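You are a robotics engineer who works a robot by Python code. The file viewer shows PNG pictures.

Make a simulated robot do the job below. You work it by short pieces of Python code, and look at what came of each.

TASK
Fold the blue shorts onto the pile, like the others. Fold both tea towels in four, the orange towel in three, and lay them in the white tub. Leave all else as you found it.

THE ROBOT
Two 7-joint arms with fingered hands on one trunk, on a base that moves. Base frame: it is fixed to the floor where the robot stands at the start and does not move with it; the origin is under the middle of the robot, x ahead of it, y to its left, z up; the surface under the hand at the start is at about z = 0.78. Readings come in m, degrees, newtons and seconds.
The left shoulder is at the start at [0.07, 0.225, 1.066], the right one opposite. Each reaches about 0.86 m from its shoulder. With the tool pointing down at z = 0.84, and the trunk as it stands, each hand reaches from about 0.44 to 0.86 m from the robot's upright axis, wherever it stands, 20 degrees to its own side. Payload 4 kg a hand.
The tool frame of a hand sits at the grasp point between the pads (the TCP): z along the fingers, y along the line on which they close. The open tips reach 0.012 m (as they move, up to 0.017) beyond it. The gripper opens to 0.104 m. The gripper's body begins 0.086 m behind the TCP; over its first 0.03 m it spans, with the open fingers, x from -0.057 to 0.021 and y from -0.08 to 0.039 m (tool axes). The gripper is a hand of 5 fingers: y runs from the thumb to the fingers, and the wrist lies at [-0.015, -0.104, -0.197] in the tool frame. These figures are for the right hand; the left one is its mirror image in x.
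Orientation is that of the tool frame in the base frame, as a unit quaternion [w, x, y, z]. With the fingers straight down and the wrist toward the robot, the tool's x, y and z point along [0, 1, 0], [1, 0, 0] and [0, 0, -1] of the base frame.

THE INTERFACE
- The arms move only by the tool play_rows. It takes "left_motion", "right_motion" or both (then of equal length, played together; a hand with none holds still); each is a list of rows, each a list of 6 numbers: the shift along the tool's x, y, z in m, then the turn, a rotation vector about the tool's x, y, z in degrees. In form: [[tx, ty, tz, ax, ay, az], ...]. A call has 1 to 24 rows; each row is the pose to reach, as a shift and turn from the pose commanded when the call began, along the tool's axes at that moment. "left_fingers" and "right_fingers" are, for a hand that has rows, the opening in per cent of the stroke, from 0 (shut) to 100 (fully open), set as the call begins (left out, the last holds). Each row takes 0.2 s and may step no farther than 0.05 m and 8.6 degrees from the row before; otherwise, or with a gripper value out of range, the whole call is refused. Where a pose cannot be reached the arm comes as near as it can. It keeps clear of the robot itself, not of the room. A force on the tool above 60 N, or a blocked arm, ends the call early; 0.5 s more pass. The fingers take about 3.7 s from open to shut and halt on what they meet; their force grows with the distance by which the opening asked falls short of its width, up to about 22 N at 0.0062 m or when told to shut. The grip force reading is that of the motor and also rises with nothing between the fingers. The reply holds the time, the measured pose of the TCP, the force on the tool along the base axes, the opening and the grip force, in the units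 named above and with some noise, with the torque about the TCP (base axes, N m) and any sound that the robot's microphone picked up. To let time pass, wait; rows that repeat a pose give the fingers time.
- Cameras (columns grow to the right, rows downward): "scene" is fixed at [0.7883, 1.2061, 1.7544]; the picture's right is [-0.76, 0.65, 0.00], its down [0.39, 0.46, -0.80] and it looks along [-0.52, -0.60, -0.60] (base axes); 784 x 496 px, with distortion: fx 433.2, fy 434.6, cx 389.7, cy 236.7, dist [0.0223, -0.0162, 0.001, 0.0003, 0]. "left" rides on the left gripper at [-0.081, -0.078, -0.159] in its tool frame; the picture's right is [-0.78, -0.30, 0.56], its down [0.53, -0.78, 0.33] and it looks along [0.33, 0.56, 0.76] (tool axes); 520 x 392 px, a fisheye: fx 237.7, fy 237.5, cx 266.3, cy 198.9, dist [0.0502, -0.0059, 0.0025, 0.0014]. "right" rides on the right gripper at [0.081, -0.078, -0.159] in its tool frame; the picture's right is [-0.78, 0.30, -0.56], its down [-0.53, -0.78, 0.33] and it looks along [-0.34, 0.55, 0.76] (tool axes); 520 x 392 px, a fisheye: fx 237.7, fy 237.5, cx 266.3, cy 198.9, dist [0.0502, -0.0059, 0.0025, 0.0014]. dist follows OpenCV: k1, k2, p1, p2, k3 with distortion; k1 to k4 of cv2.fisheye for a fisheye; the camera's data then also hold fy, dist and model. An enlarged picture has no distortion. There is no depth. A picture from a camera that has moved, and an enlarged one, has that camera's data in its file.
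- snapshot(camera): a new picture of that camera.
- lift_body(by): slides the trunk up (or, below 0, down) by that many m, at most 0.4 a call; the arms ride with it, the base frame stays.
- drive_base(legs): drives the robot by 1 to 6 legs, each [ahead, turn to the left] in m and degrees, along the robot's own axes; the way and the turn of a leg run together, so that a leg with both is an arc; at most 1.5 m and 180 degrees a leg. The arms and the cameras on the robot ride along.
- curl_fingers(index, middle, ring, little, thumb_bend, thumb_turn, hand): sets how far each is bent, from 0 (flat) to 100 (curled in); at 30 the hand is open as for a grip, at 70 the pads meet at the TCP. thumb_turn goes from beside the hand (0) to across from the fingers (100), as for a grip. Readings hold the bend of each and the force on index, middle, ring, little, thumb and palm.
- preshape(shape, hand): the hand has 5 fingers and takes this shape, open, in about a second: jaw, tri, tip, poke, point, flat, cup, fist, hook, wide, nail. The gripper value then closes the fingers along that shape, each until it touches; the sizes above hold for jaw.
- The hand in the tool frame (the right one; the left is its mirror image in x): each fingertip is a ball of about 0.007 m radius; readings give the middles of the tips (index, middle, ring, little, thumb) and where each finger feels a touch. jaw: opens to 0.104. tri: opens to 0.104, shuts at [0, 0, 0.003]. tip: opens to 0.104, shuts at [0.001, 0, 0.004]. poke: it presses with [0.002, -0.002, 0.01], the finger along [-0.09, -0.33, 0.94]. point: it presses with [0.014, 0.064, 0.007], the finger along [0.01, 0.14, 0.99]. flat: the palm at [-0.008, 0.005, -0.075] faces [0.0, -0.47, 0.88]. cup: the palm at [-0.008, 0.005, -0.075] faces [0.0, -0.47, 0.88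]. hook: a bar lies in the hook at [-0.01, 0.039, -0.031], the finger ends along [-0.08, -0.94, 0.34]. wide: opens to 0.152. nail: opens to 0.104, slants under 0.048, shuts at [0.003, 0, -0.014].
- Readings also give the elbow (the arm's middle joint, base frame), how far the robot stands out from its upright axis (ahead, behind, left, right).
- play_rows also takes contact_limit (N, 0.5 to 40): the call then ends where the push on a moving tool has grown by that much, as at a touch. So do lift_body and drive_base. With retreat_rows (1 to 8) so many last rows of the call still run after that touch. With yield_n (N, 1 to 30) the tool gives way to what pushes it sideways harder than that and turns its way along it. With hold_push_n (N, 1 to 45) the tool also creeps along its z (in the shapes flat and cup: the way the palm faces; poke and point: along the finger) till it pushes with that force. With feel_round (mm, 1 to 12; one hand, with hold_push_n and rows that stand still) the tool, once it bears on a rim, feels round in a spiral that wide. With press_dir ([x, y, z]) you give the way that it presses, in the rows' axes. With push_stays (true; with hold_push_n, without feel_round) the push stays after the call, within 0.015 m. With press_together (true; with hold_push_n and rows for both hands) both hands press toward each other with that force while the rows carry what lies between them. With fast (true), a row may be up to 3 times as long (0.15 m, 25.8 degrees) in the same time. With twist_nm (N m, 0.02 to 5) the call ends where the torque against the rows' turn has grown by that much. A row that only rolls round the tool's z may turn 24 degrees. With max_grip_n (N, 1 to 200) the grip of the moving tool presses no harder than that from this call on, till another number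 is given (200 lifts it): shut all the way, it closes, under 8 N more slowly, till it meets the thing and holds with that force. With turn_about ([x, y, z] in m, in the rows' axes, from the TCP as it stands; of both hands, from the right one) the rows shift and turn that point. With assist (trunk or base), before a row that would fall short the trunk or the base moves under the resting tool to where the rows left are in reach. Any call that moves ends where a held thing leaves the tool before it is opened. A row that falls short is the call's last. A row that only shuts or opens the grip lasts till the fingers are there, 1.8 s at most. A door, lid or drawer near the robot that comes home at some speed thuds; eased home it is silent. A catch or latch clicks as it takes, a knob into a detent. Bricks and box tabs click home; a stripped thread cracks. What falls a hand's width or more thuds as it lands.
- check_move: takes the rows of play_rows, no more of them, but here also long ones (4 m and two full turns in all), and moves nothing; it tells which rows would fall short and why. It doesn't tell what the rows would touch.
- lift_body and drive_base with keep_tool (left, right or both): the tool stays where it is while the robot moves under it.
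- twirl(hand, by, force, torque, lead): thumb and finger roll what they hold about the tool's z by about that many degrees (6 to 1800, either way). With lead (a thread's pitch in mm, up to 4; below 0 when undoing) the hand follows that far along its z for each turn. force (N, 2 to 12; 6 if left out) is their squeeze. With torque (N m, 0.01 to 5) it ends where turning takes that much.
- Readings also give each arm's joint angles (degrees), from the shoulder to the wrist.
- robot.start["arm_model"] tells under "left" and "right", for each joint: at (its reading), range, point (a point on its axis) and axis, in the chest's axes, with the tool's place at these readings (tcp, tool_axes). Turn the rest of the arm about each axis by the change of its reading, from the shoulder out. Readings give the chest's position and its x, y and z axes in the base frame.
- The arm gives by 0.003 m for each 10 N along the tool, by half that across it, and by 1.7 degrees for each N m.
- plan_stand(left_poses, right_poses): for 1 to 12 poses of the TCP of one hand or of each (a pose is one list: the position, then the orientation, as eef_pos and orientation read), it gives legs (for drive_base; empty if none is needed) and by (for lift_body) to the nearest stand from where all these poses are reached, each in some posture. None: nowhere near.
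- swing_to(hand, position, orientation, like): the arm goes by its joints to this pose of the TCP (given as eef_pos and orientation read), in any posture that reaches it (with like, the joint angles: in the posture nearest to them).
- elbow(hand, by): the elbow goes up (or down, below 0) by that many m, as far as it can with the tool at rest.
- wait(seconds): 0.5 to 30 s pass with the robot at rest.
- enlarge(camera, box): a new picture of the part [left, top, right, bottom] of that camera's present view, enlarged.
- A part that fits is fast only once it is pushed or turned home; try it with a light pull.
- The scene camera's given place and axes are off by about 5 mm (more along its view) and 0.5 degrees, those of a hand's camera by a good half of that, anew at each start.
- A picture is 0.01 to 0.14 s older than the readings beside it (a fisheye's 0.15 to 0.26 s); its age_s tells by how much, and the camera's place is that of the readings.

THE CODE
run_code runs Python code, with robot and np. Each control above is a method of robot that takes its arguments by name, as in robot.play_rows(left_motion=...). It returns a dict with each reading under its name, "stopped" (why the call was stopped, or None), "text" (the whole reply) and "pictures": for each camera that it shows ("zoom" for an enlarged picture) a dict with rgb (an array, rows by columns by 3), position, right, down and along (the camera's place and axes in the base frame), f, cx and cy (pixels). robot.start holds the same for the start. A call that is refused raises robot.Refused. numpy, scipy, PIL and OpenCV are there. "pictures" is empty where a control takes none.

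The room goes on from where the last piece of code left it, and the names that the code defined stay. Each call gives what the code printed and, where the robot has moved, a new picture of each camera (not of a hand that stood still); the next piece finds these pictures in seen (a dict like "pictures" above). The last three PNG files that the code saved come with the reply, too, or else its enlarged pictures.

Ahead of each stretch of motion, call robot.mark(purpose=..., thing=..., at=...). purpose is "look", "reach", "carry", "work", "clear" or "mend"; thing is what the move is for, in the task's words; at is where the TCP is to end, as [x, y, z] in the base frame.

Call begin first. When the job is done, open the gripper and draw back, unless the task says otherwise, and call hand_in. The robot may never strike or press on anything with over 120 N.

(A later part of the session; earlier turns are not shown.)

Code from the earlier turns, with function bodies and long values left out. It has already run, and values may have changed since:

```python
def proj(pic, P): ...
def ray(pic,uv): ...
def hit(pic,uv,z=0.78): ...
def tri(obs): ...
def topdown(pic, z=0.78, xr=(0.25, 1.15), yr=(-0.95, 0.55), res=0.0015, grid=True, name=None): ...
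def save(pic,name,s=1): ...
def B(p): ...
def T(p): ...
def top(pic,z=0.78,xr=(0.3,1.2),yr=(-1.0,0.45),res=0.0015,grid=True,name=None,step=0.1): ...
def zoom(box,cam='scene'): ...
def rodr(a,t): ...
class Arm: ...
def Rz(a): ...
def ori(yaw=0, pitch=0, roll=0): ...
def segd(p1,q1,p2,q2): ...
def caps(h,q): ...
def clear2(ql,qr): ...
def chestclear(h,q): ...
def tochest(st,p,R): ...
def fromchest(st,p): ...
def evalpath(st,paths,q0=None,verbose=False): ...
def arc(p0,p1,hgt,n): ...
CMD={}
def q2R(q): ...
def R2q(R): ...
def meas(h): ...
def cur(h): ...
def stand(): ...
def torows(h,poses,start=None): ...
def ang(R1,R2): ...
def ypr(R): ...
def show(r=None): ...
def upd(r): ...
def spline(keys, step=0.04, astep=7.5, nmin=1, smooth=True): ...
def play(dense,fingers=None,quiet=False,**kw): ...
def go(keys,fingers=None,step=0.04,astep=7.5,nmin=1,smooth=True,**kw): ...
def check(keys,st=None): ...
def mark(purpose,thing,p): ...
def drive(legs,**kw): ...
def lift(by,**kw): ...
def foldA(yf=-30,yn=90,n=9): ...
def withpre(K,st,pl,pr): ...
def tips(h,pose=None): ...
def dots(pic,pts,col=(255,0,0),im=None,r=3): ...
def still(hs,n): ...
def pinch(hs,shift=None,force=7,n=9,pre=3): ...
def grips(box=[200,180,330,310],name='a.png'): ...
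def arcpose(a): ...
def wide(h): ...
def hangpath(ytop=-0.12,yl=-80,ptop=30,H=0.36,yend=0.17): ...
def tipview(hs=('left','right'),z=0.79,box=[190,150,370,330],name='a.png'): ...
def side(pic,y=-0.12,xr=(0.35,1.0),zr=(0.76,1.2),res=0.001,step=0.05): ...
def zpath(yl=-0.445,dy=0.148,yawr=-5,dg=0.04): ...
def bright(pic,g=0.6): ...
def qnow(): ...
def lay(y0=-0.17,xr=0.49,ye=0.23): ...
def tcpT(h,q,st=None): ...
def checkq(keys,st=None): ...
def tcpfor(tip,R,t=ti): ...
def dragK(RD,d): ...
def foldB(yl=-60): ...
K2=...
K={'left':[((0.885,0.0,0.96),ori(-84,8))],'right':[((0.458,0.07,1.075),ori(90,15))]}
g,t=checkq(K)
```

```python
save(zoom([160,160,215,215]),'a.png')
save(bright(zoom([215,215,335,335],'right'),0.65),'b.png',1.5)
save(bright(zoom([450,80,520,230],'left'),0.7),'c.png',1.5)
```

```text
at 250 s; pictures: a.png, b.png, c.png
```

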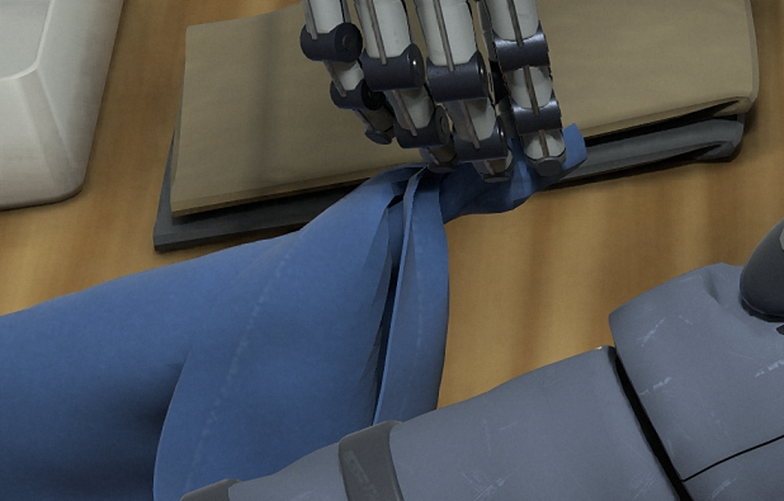

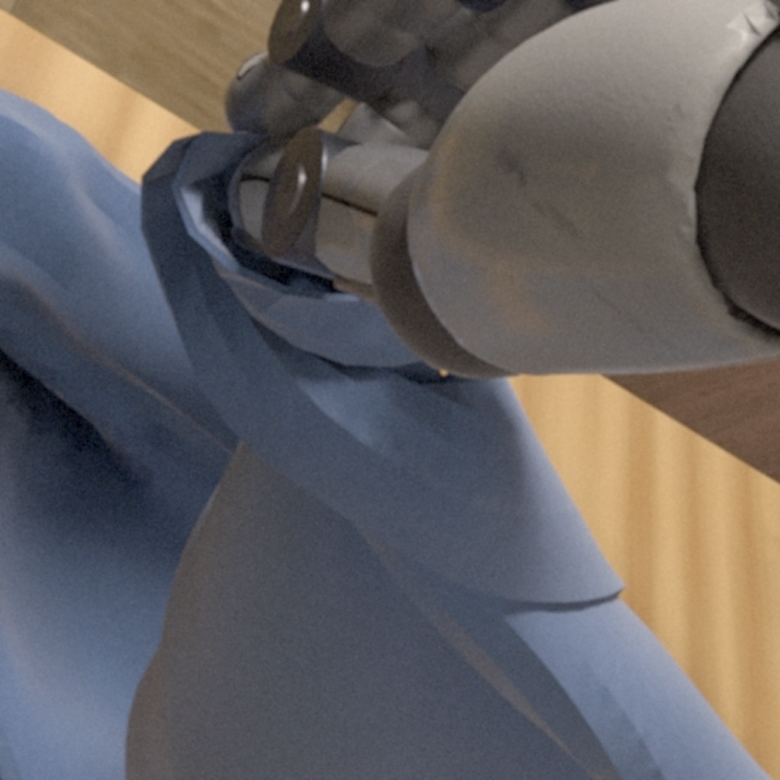

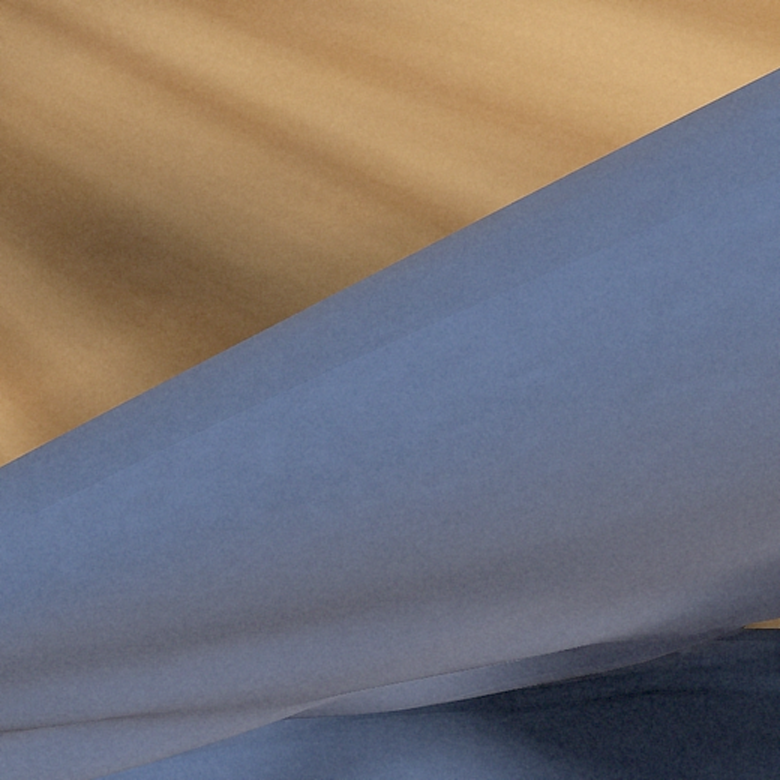

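```python
CMD.clear()
K={'left':[((0.888,-0.12,0.915),ori(-78,10,5)),((0.89,-0.215,0.83),ori(-72,8,12))],
   'right':[((0.465,-0.16,1.01),ori(115,12)),((0.47,-0.31,0.88),ori(150,0))]}
g,t=checkq(K); print(g,t)
if g:
    mark('mend','blue shorts',K['right'][-1][0])
    go(K,step=0.03,quiet=True)
    play(still(('right',),5),fingers={'right':50})
    save(zoom([140,160,250,250]),'b.png'); save(bright(zoom([130,120,370,380],'right'),0.8),'a.png',1.4)
```

```text
True 
left p [ 0.8898 -0.2161  0.8303] ypr [-72.3   8.   12.2] F [ 1.7 -0.9  0.7] w 0.0 gf 21.6 ff [0.0, 0.1, 0.0, 0.0, 0.0, 0.0] q [70, 3, -50, 43, 55, -53, -26] elb [0.62 0.13 0.97]
right p [ 0.4666 -0.3101  0.8808] ypr [149.9   0.3   0.1] F [-0.6  0.3  1. ] w 0.051 gf 0.1 ff [0.0, 0.0, 0.0, 0.0, 0.0, 0.0] q [90, 50, -89, 100, 123, -109, -116] elb [ 0.28 -0.48  1.08]
stand [  0.18    0.065 -21.574   1.074] t 255.8
at 256 s; pictures: scene, right, left, b.png, a.png
```

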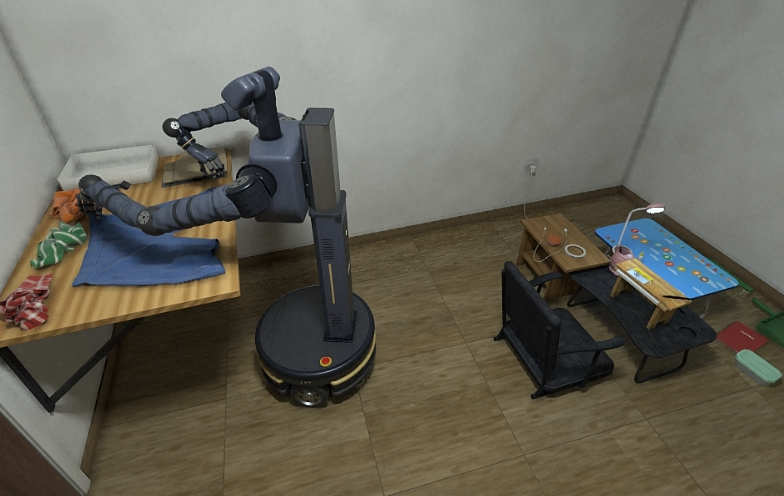

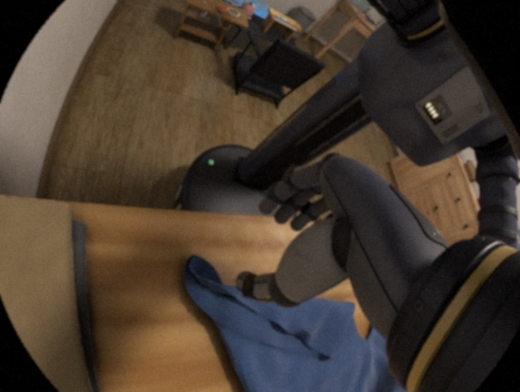

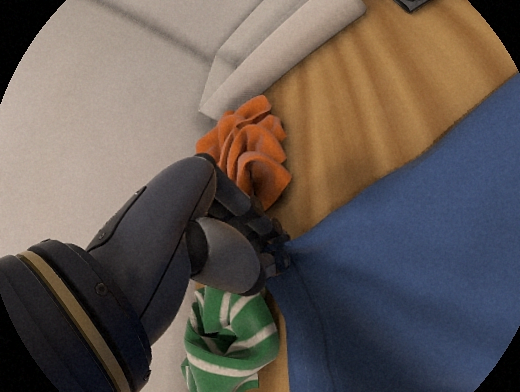

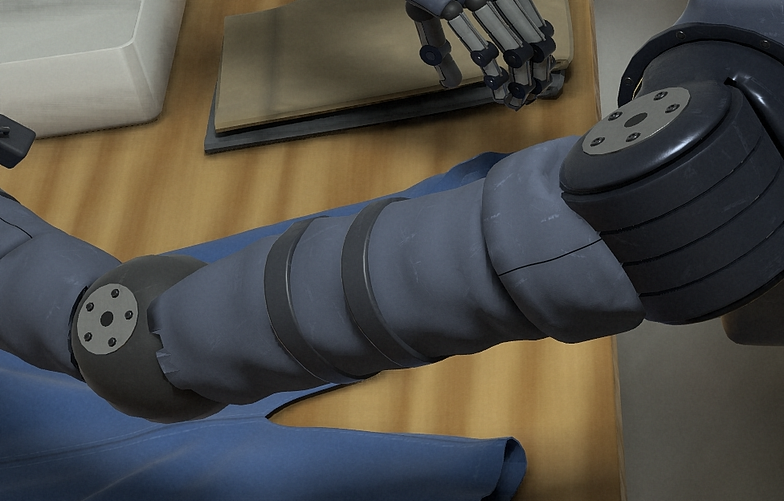

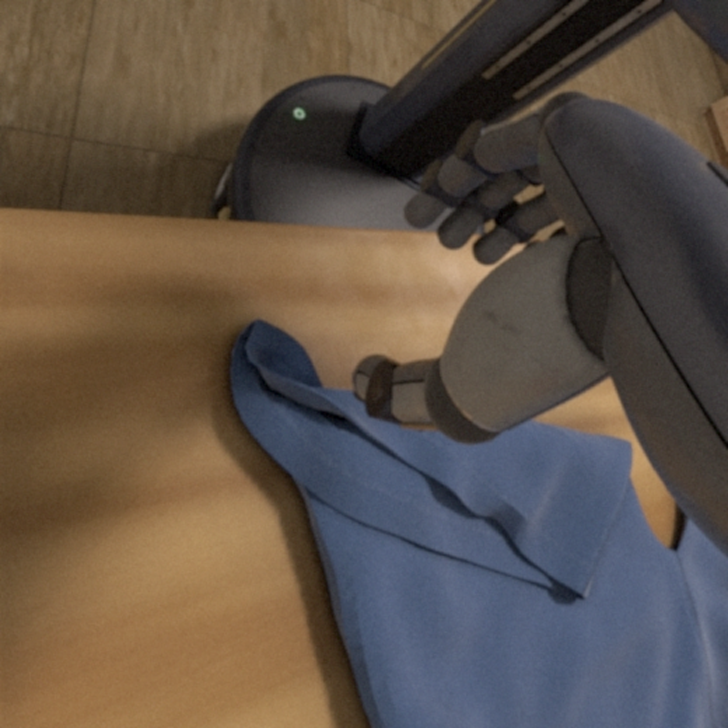

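```python
vr=zoom([170,240,380,392],'right'); vl=zoom([400,60,520,300],'left')
save(top(vr,z=0.79,xr=(0.44,0.78),yr=(-0.40,0.05),res=0.0006,step=0.02),'a.png')
save(top(vl,z=0.79,xr=(0.44,0.78),yr=(-0.40,0.05),res=0.0006,step=0.02),'b.png')
save(np.hstack([bright(vl,0.8),bright(vr,0.8)]),'c.png')
```

```text
at 256 s; pictures: a.png, b.png, c.png
```

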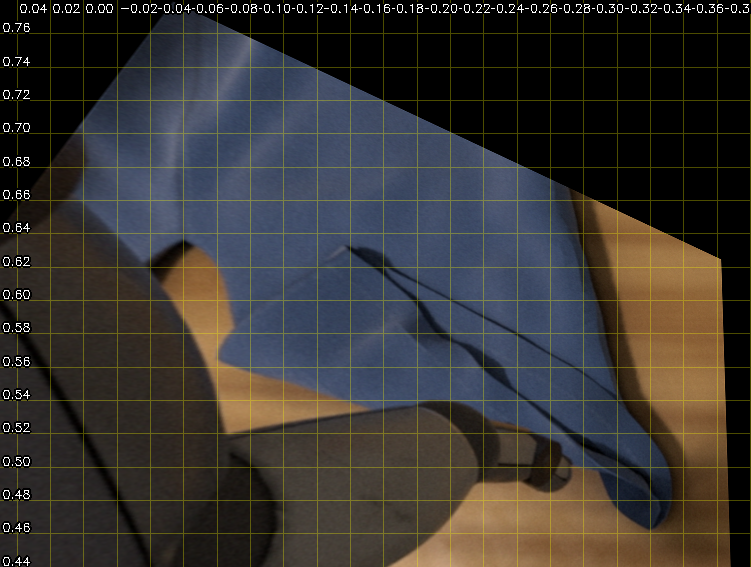

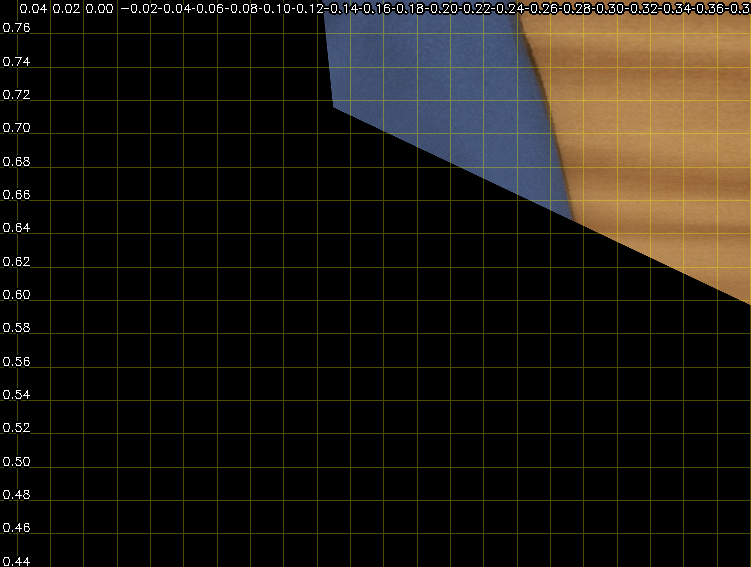

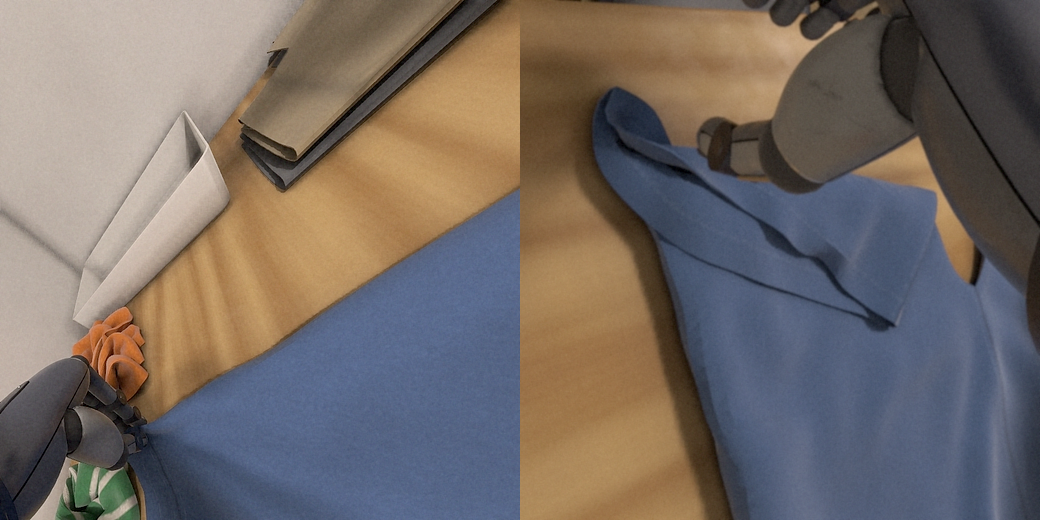

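```python
CMD.clear()
RR=ori(38,-1,0); pR=np.array([0.600,-0.146,0.7945])
K={'right':[((0.56,-0.20,0.87),ori(80,0)),(pR+[0,0,0.03],RR),(pR,RR)]}
K2=[((0.57,-0.13,0.86),ori(20,5)),((0.50,-0.10,0.85),ori(-5,0)),((0.478,-0.095,0.805),ori(-15,-5))]
g,t=checkq({'right':K['right']+K2}); print(g,t)
mark('mend','blue shorts',K2[-1][0])
go({'right':K['right'][:2]},fingers={'right':42},step=0.035,astep=8)
zz=tipview(('right',),z=0.788)
```

```text
True 
left p [ 0.8898 -0.2162  0.8304] ypr [-72.3   8.   12.2] F [ 3.7  0.3 -0.2] w 0.0 gf 21.9 ff [0.0, 0.1, 0.0, 0.0, 0.1, 0.0] q [70, 3, -50, 44, 55, -54, -26] elb [0.62 0.13 0.97]
right p [ 0.6008 -0.1458  0.8254] ypr [38.  -0.6 -0.2] F [ 0.2 -1.2  0.5] w 0.0439 gf 0.2 ff [0.0, 0.0, 0.1, 0.1, 0.0, 0.0] q [95, 40, -105, 116, 75, -43, 23] elb [ 0.33 -0.45  1.09]
stand [  0.18    0.065 -21.578   1.07 ] t 259.2
at 259 s; pictures: scene, right, a.png
```

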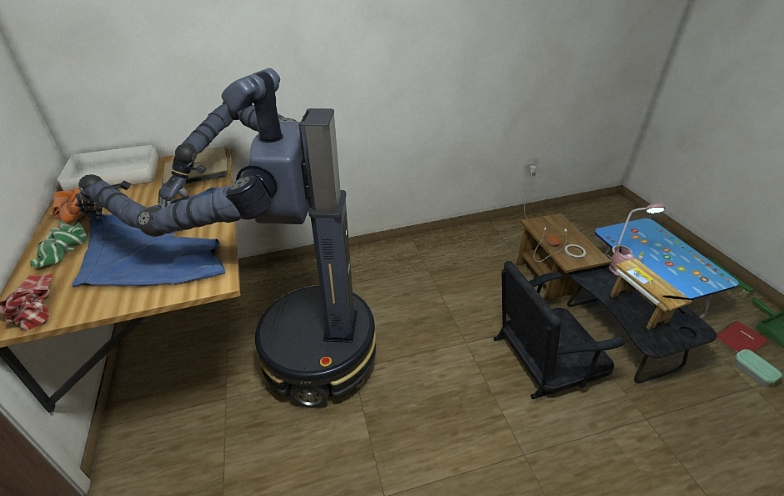

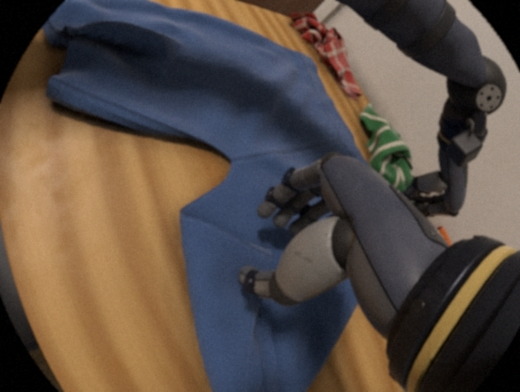

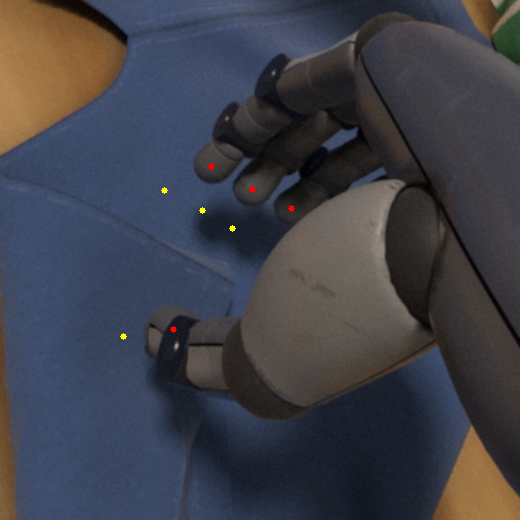

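```python
CMD.clear()
RR=ori(38,-0.5,0); pR=np.array([0.5945,-0.151,0.7945])
go({'right':[(pR+[0,0,0.008],RR),(pR,RR)]},step=0.008)
play(still(('right',),9),fingers={'right':0})
save(bright(zoom([190,150,370,330],'right'),0.8),'a.png')
```

```text
left p [ 0.8898 -0.2163  0.83  ] ypr [-72.3   8.   12.2] F [2.6 0.7 0.5] w 0.0 gf 22.0 ff [0.1, 0.0, 0.0, 0.1, 0.0, 0.1] q [70, 3, -50, 43, 55, -53, -26] elb [0.62 0.13 0.97]
right p [ 0.5942 -0.1508  0.7951] ypr [38.  -0.7 -0.1] F [-0.1 -0.9  2.6] w 0.0439 gf 0.1 ff [0.0, 0.0, 0.1, 0.0, 0.0, 0.0] q [92, 41, -108, 116, 70, -40, 24] elb [ 0.33 -0.45  1.08]
stand [  0.18    0.065 -21.574   1.073] t 260.5
left p [ 0.8897 -0.2162  0.8306] ypr [-72.3   8.   12.2] F [3.  0.8 0.5] w 0.0 gf 21.7 ff [0.1, 0.1, 0.0, 0.0, 0.0, 0.0] q [70, 3, -50, 43, 55, -53, -26] elb [0.62 0.13 0.97]
right p [ 0.594  -0.1508  0.7963] ypr [38.  -0.6 -0.2] F [-0.9 -1.2  4.3] w 0.0 gf 22.0 ff [0.1, 0.0, 0.1, 0.1, 0.0, 0.0] q [92, 41, -108, 116, 70, -40, 24] elb [ 0.33 -0.45  1.08]
stand [  0.18    0.065 -21.574   1.073] t 264.5
at 265 s; pictures: scene, right, a.png
```

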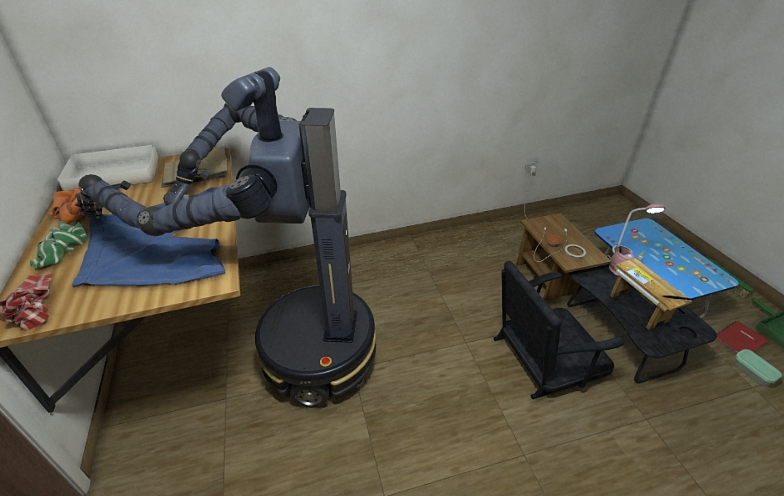

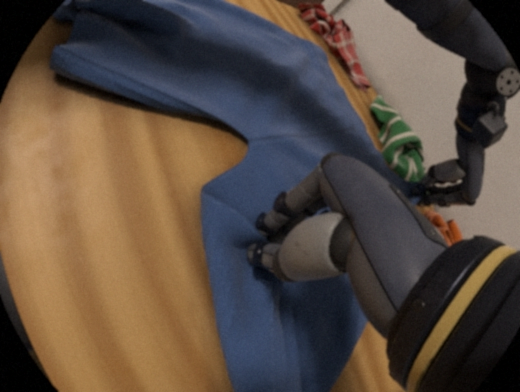

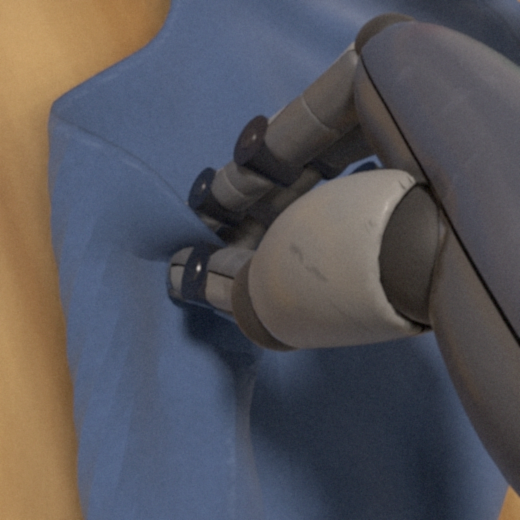

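```python
CMD.clear()
go({'right':[((0.585,-0.145,0.83),ori(32,2)),((0.55,-0.125,0.86),ori(15,4))]},step=0.018)
save(bright(zoom([130,110,400,392],'right'),0.8),'a.png',1.4)
```

```text
left p [ 0.8899 -0.2163  0.8302] ypr [-72.3   8.   12.2] F [ 2.   0.6 -0.1] w 0.0 gf 22.1 ff [0.1, 0.0, 0.0, 0.0, 0.1, 0.0] q [70, 3, -50, 43, 55, -53, -26] elb [0.62 0.13 0.97]
right p [ 0.5506 -0.1249  0.8582] ypr [14.8  4.3  0.2] F [-0.5 -0.1  0.7] w 0.0 gf 22.2 ff [0.1, 0.1, 0.0, 0.0, 0.1, 0.0] q [94, 42, -100, 136, 48, -63, 69] elb [ 0.33 -0.46  1.09]
stand [  0.18    0.065 -21.578   1.072] t 266.6
at 267 s; pictures: scene, right, a.png
```

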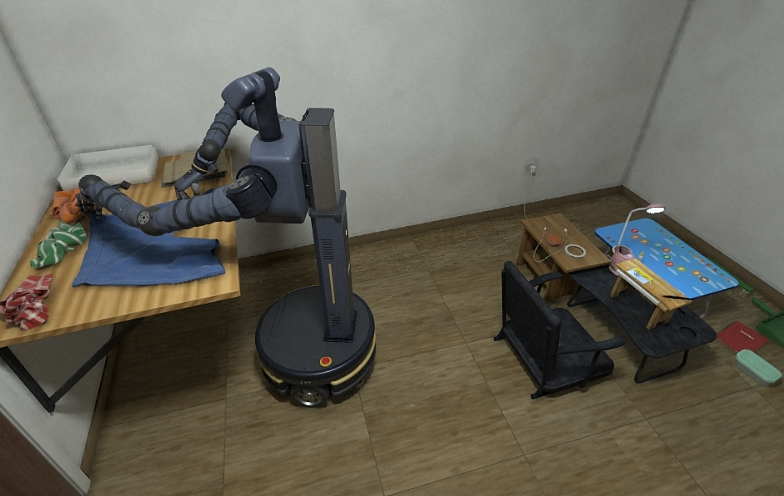

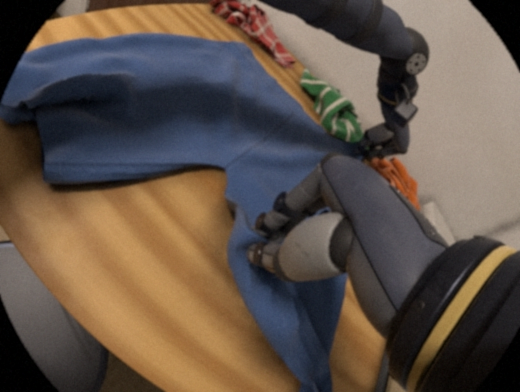

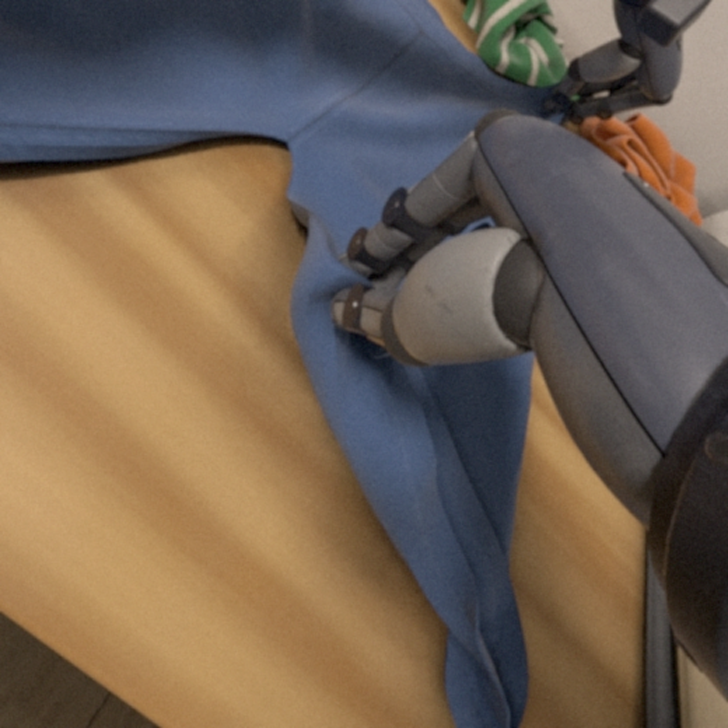

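```python
CMD.clear()
K={'right':[((0.505,-0.075,0.868),ori(0,0)),((0.48,-0.08,0.83),ori(-10,-5)),((0.472,-0.088,0.806),ori(-15,-8))]}
g,t=checkq(K); print(g,t)
if g:
    go(K,step=0.018)
    save(bright(zoom([130,130,420,392],'right'),0.8),'a.png',1.4); save(zoom([140,160,250,250]),'b.png')
```

```text
True 
left p [ 0.8882 -0.2162  0.8297] ypr [-72.3   7.7  11.9] F [-2.8  1.7  0.7] w 0.0 gf 21.8 ff [0.0, 0.0, 0.1, 0.0, 0.0, 0.0] q [70, 3, -50, 44, 55, -54, -25] elb [0.62 0.13 0.97]
right p [ 0.4732 -0.0885  0.8078] ypr [-15.1  -7.7   0.1] F [ 5.3 -2.1  1.3] w 0.0 gf 21.9 ff [0.0, 0.0, 0.0, 0.1, 0.1, 0.1] q [88, 24, -101, 141, 52, -95, 111] elb [ 0.41 -0.39  1.05]
stand [  0.18    0.065 -21.574   1.07 ] t 269.1
at 269 s; pictures: scene, right, a.png, b.png
```

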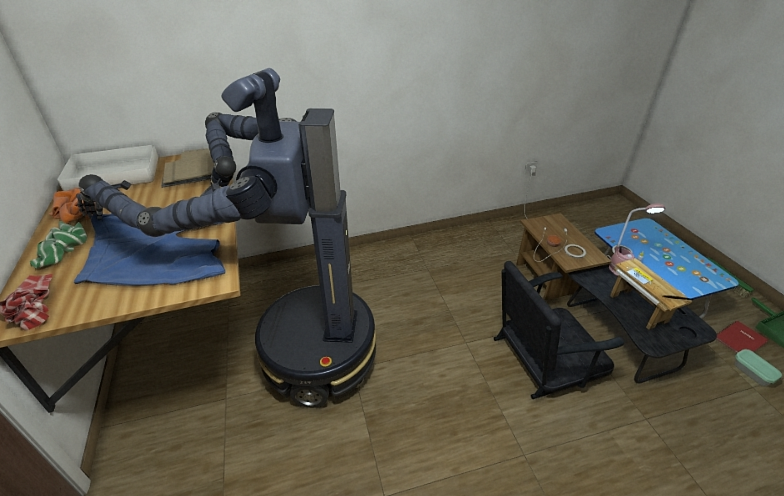

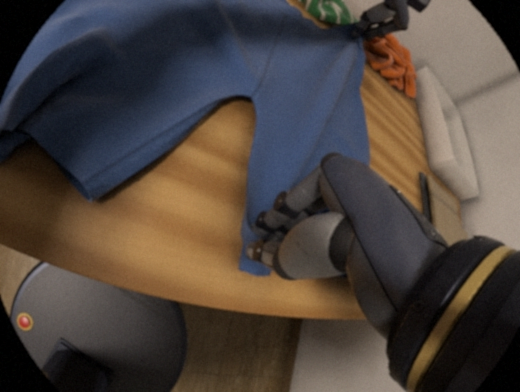

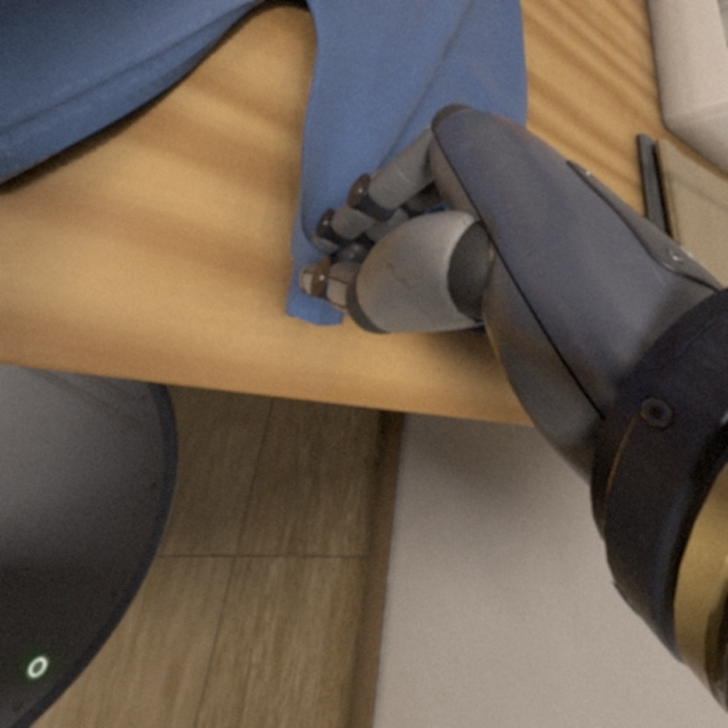

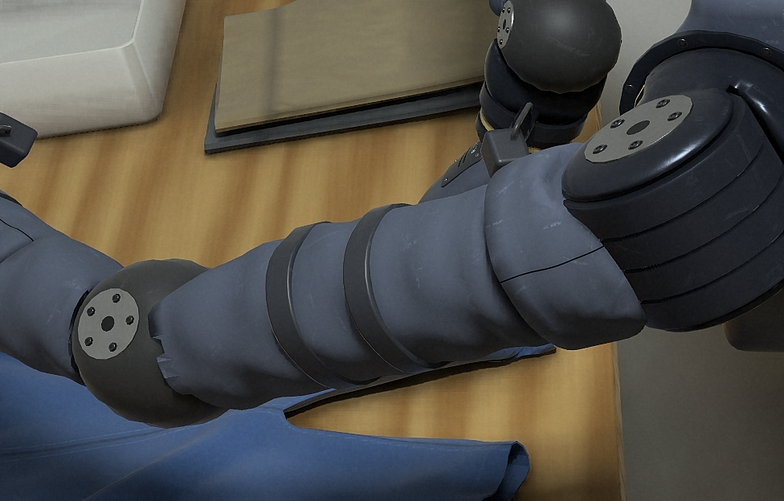

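```python
CMD.clear()
pr,Rr=cur('right')
K={'right':[(pr+[0.012,0,0.045],Rr),((0.52,-0.18,0.89),ori(30,0)),((0.50,-0.30,0.90),ori(75,0))]}
g,t=checkq(K); print(g,t)
if g:
    play(still(('right',),3),fingers={'right':35},quiet=True)
    go(K,step=0.035,astep=8)
    vr=zoom([130,60,380,340],'right'); save(bright(vr,0.8),'a.png',1.4)
    save(top(robot.snapshot(camera='right')['pictures']['right'],z=0.787,xr=(0.40,0.95),yr=(-0.42,0.3),res=0.001,step=0.05),'b.png')
```

```text
True 
left p [ 0.8898 -0.2163  0.8304] ypr [-72.3   8.   12.2] F [ 1.8 -1.3  0. ] w 0.0 gf 21.8 ff [0.0, 0.0, 0.0, 0.0, 0.0, 0.1] q [70, 3, -50, 43, 55, -53, -26] elb [0.62 0.13 0.97]
right p [ 0.5012 -0.3001  0.8984] ypr [75.3 -0.1  0.7] F [-0.9 -0.2  1.8] w 0.0377 gf 0.1 ff [0.0, 0.0, 0.1, 0.1, 0.1, 0.0] q [88, 66, -83, 109, 122, -74, -57] elb [ 0.2  -0.5   1.07]
stand [  0.18    0.065 -21.574   1.073] t 274.6
at 275 s; pictures: scene, right, a.png, b.png
```

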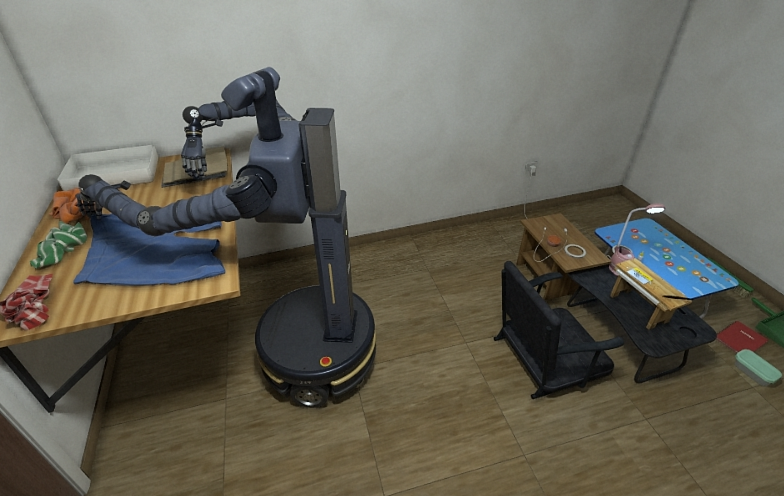

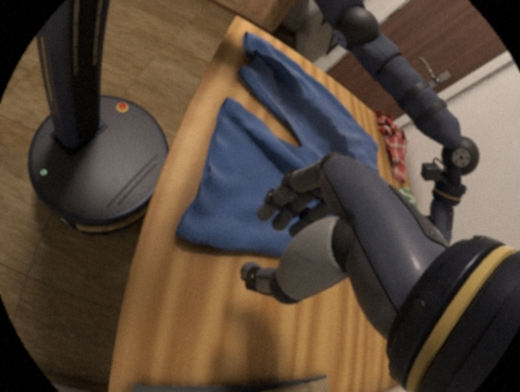

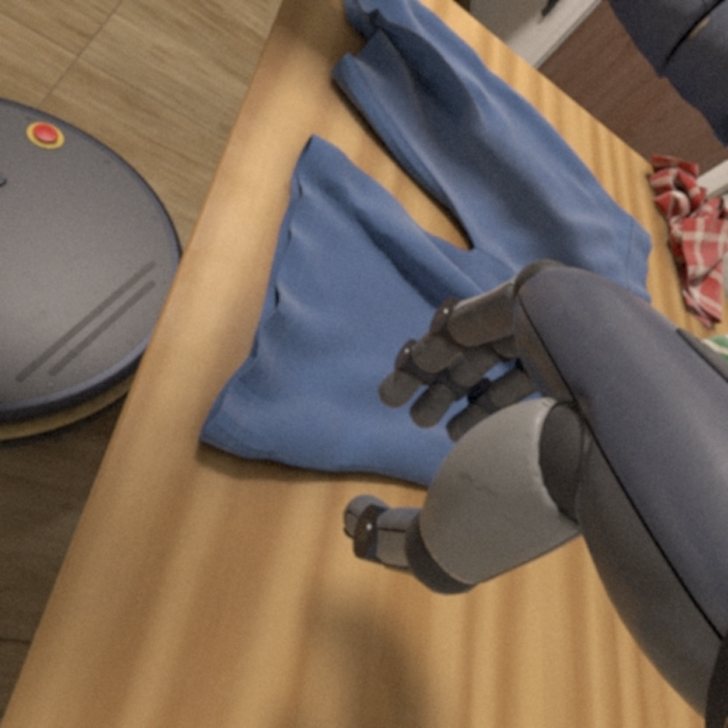

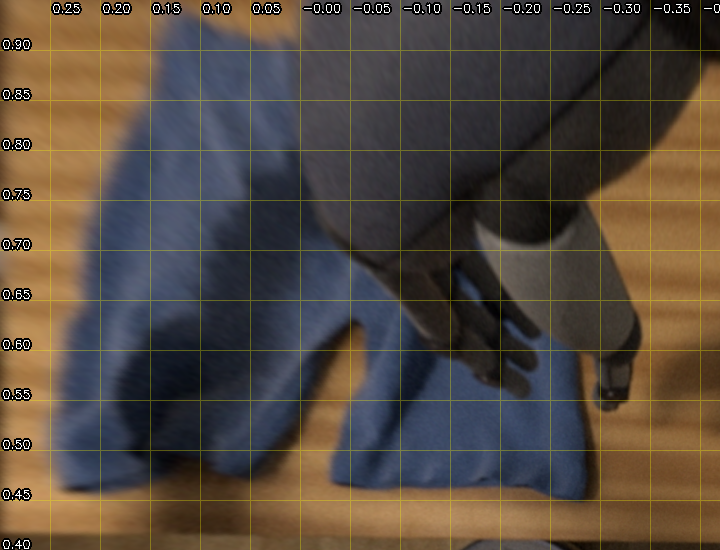

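```python
CMD.clear()
RR=ori(88,1.5,0); pR=np.array([0.478,-0.249,0.799])
mark('mend','blue shorts',(0.465,-0.34,0.80))
go({'right':[(pR+[0,0,0.03],RR),(pR,RR)]},fingers={'right':45},step=0.025,quiet=True)
pinch(('right',),{'right':-0.01},force=7,n=9,pre=4)
save(bright(zoom([190,150,370,330],'right'),0.8),'b.png')
pl,Rl=cur('left')
go({'right':[((0.472,-0.27,0.84),ori(88,5)),((0.465,-0.325,0.83),ori(88,8)),((0.463,-0.338,0.803),ori(88,8))],'left':[(pl,Rl),(pl+[0,-0.005,-0.012],Rl),(pl+[0,-0.01,-0.024],Rl)]},step=0.015)
save(top(robot.snapshot(camera='right')['pictures']['right'],z=0.787,xr=(0.40,0.95),yr=(-0.42,0.3),res=0.001,step=0.05),'a.png')
```

```text
left p [ 0.8897 -0.2163  0.8304] ypr [-72.3   8.   12.2] F [ 2.1 -0.3  1. ] w 0.0 gf 22.0 ff [0.0, 0.0, 0.0, 0.0, 0.0, 0.0] q [71, 3, -50, 44, 55, -54, -26] elb [0.62 0.13 0.97]
right p [ 0.4773 -0.2496  0.7945] ypr [87.8  1.1  0.1] F [-0.6 -0.8  2.4] w 0.0459 gf 0.0 ff [0.0, 0.0, 0.1, 0.0, 0.0, 0.0] q [79, 62, -91, 114, 116, -64, -68] elb [ 0.21 -0.5   1.03]
stand [  0.18    0.065 -21.574   1.069] t 277.4
left p [ 0.8895 -0.2161  0.8306] ypr [-72.3   8.   12.2] F [ 2.2 -0.6  0.7] w 0.0 gf 22.5 ff [0.0, 0.1, 0.0, 0.0, 0.0, 0.1] q [71, 3, -50, 44, 55, -54, -26] elb [0.62 0.13 0.97]
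right p [ 0.4775 -0.2592  0.794 ] ypr [87.8  1.  -0.1] F [ 0.3 -0.2  6.8] w 0.0 gf 22.1 ff [0.1, 0.0, 0.0, 0.1, 0.1, 0.0] q [78, 63, -90, 112, 117, -65, -70] elb [ 0.21 -0.5   1.03]
stand [  0.18    0.065 -21.578   1.069] t 279.7
left p [ 0.8887 -0.2265  0.8061] ypr [-72.3   8.   12. ] F [-0.6 -1.2  1.9] w 0.0 gf 21.6 ff [0.1, 0.0, 0.1, 0.1, 0.0, 0.0] q [70, 0, -50, 38, 55, -50, -28] elb [0.61 0.12 0.97]
right p [ 0.4642 -0.3384  0.8015] ypr [88.2  8.2 -0. ] F [4.6 1.4 3.2] w 0.0 gf 21.7 ff [0.0, 0.0, 0.1, 0.0, 0.0, 0.0] q [76, 70, -88, 100, 129, -75, -90] elb [ 0.17 -0.5   1.04]
stand [  0.18    0.065 -21.574   1.069] t 282.4
at 282 s; pictures: scene, right, left, b.png, a.png
```

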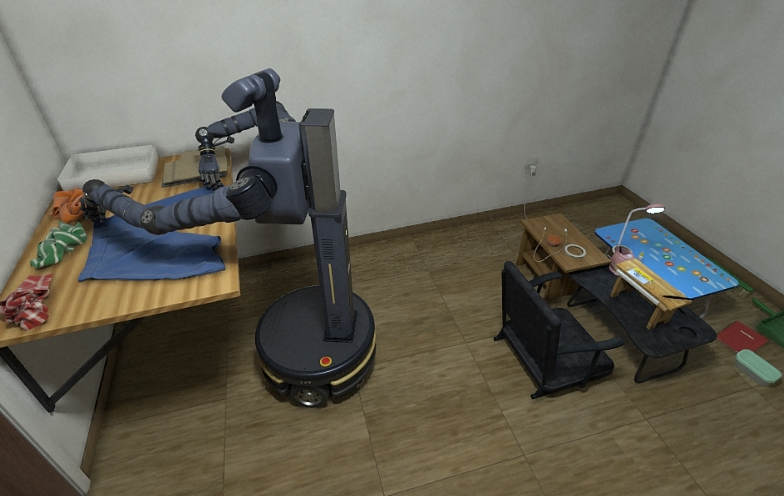

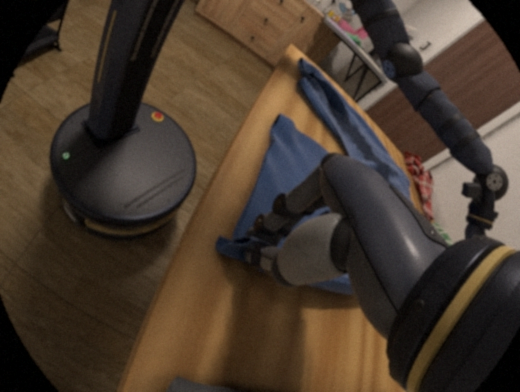

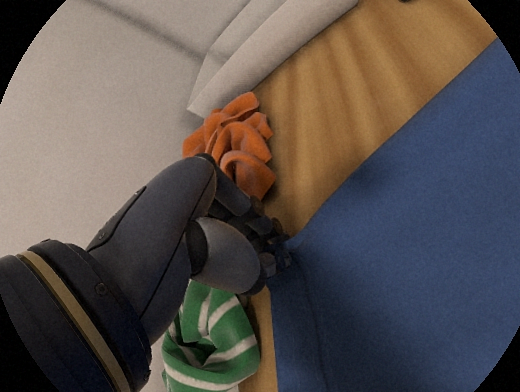

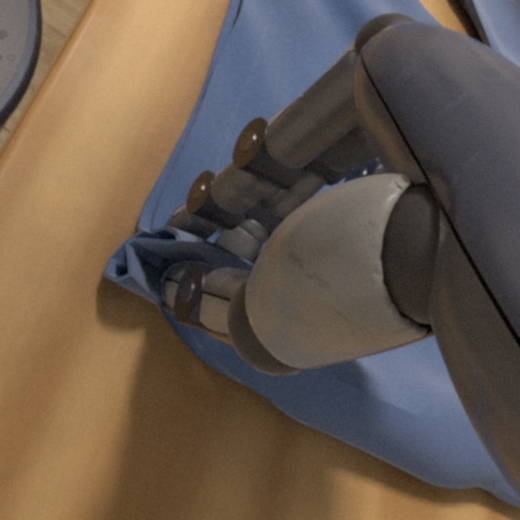

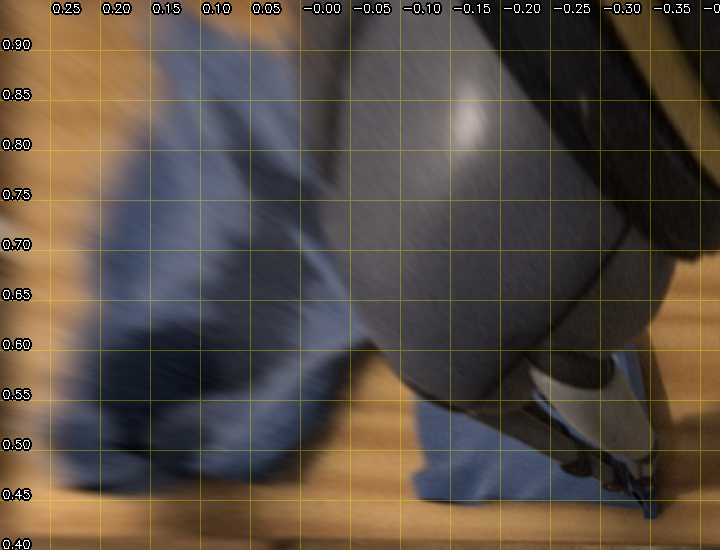

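```python
CMD.clear()
pl,Rl=cur('left'); pr,Rr=cur('right')
K={'left':[(pl+[0,-0.005,0.04],Rl),((0.86,-0.05,0.93),ori(-75,5,5)),((0.86,0.10,0.93),ori(-85,0,0))],
   'right':[(pr+[0,-0.008,0.04],Rr),((0.48,-0.15,0.92),ori(88,5)),((0.48,0.12,0.92),ori(90,5))]}
g,t=checkq(K); print(g,t)
if g:
    mark('reach','blue shorts',(0.48,0.22,0.82))
    play(still(('left','right'),4),fingers={'left':40,'right':48},quiet=True)
    go(K,step=0.04)
    vl=zoom([240,0,520,260],'left'); vr=zoom([110,110,400,392],'right'); zs=zoom([60,170,260,320])
    pl_=robot.snapshot(camera='left')['pictures']['left']; pr_=robot.snapshot(camera='right')['pictures']['right']
    save(np.hstack([top(z,z=0.786,xr=(0.38,0.98),yr=(-0.42,0.32),res=0.0012,step=0.05) for z in (pl_,pr_)]),'a.png'); save(zs,'b.png')
    save(np.hstack([bright(vl,0.8),bright(vr,0.8)]),'c.png')
```

```text
True 
left p [0.8604 0.0994 0.9303] ypr [-84.9   0.2   0.1] F [1.5 0.1 0.6] w 0.0394 gf 0.1 ff [0.1, 0.0, 0.1, 0.1, 0.0, 0.0] q [67, 41, -35, 72, 85, -93, -42] elb [0.63 0.35 0.98]
right p [0.4786 0.1194 0.9187] ypr [89.7  5.1  0.1] F [-0.9  0.8  0.5] w 0.049 gf 0.0 ff [0.0, 0.1, 0.0, 0.0, 0.1, 0.0] q [101, 7, -92, 116, 102, -43, -4] elb [ 0.46 -0.31  1.13]
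stand [  0.18    0.064 -21.582   1.068] t 287.9
at 288 s; pictures: scene, right, left, a.png, b.png, c.png
```

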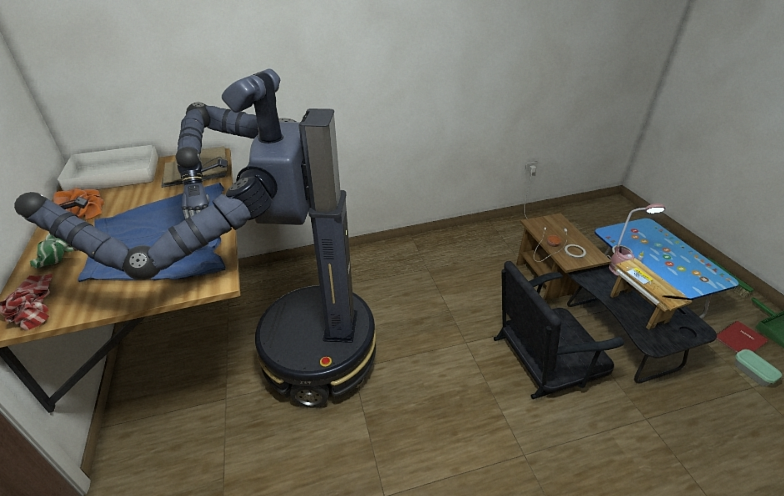

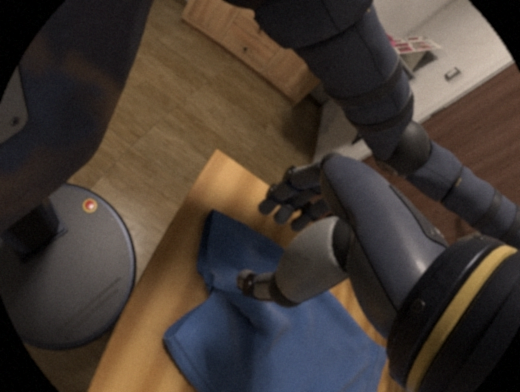

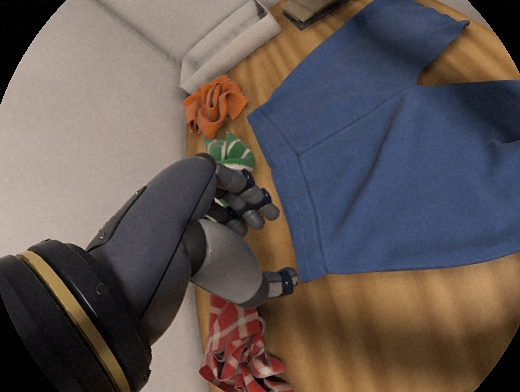

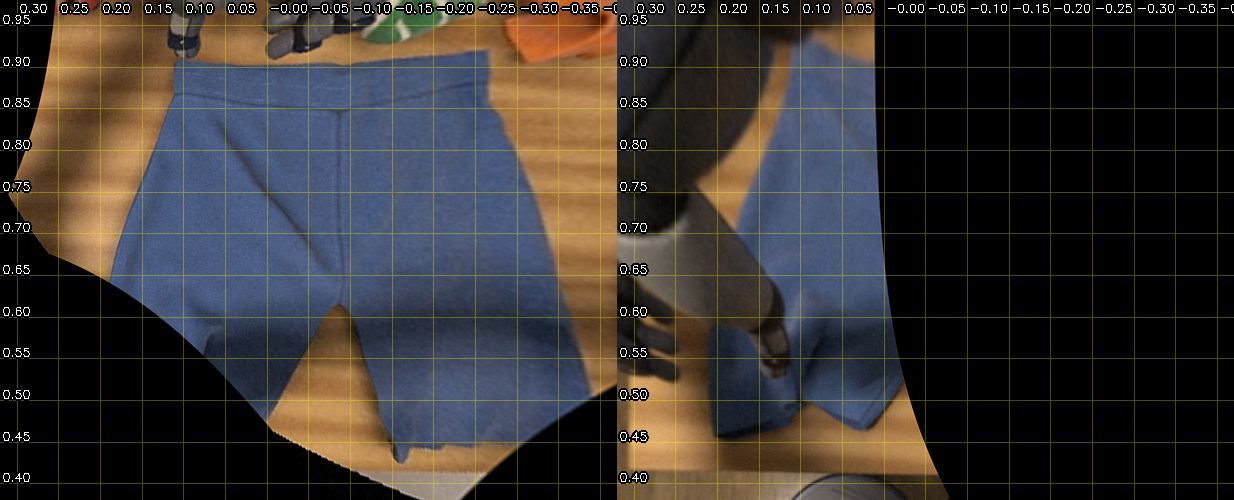

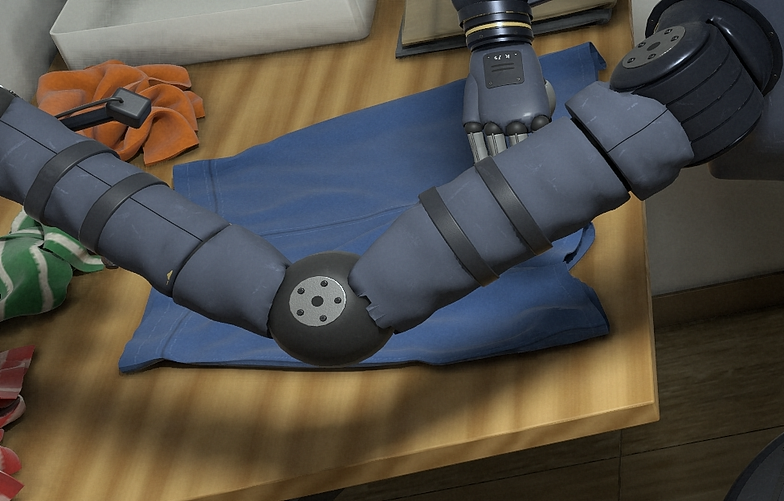

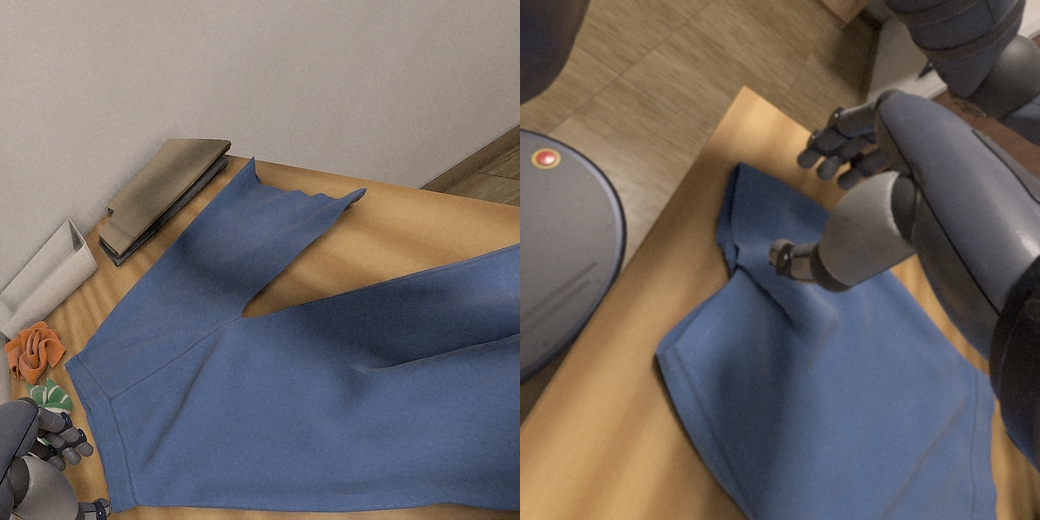

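```python
show()
z=zoom([60,170,260,320]); save(z,'z1.png',1)
```

```text
left p [0.8604 0.0994 0.9303] ypr [-84.9   0.2   0.1] F [1.5 0.1 0.6] w 0.0394 gf 0.1 ff [0.1, 0.0, 0.1, 0.1, 0.0, 0.0] q [67, 41, -35, 72, 85, -93, -42] elb [0.63 0.35 0.98]
right p [0.4786 0.1194 0.9187] ypr [89.7  5.1  0.1] F [-0.9  0.8  0.5] w 0.049 gf 0.0 ff [0.0, 0.1, 0.0, 0.0, 0.1, 0.0] q [101, 7, -92, 116, 102, -43, -4] elb [ 0.46 -0.31  1.13]
stand [  0.18    0.064 -21.582   1.068] t 287.9
at 288 s; pictures: z1.png
```

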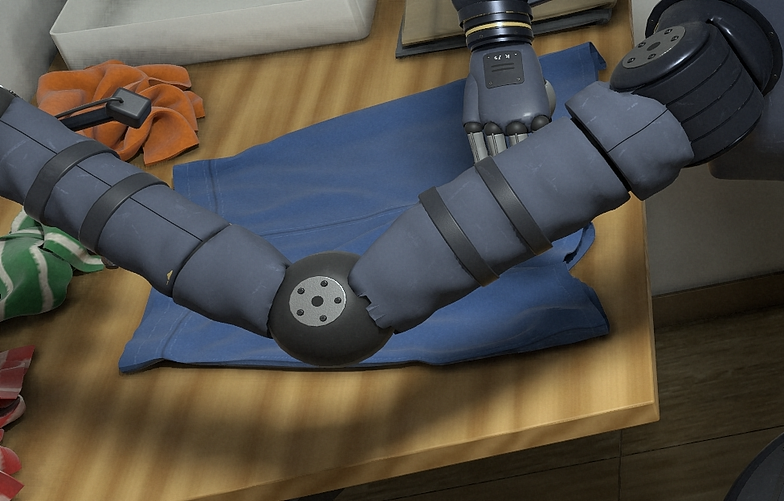

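```python
pl=robot.snapshot(camera='left')['pictures']['left']; pr=robot.snapshot(camera='right')['pictures']['right']; ps=robot.snapshot(camera='scene')['pictures']['scene']
a=top(pl,0.785,(0.38,1.0),(-0.45,0.33),0.0012,step=0.05); b=top(pr,0.785,(0.38,1.0),(-0.45,0.33),0.0012,step=0.05)
save(np.hstack([a,b]),'a.png')
save(np.hstack([pl['rgb'],pr['rgb']]),'b.png',1.5)
save(top(z,0.785,(0.38,1.0),(-0.45,0.33),0.001,step=0.05),'c.png')
```

```text
at 288 s; pictures: a.png, b.png, c.png
```

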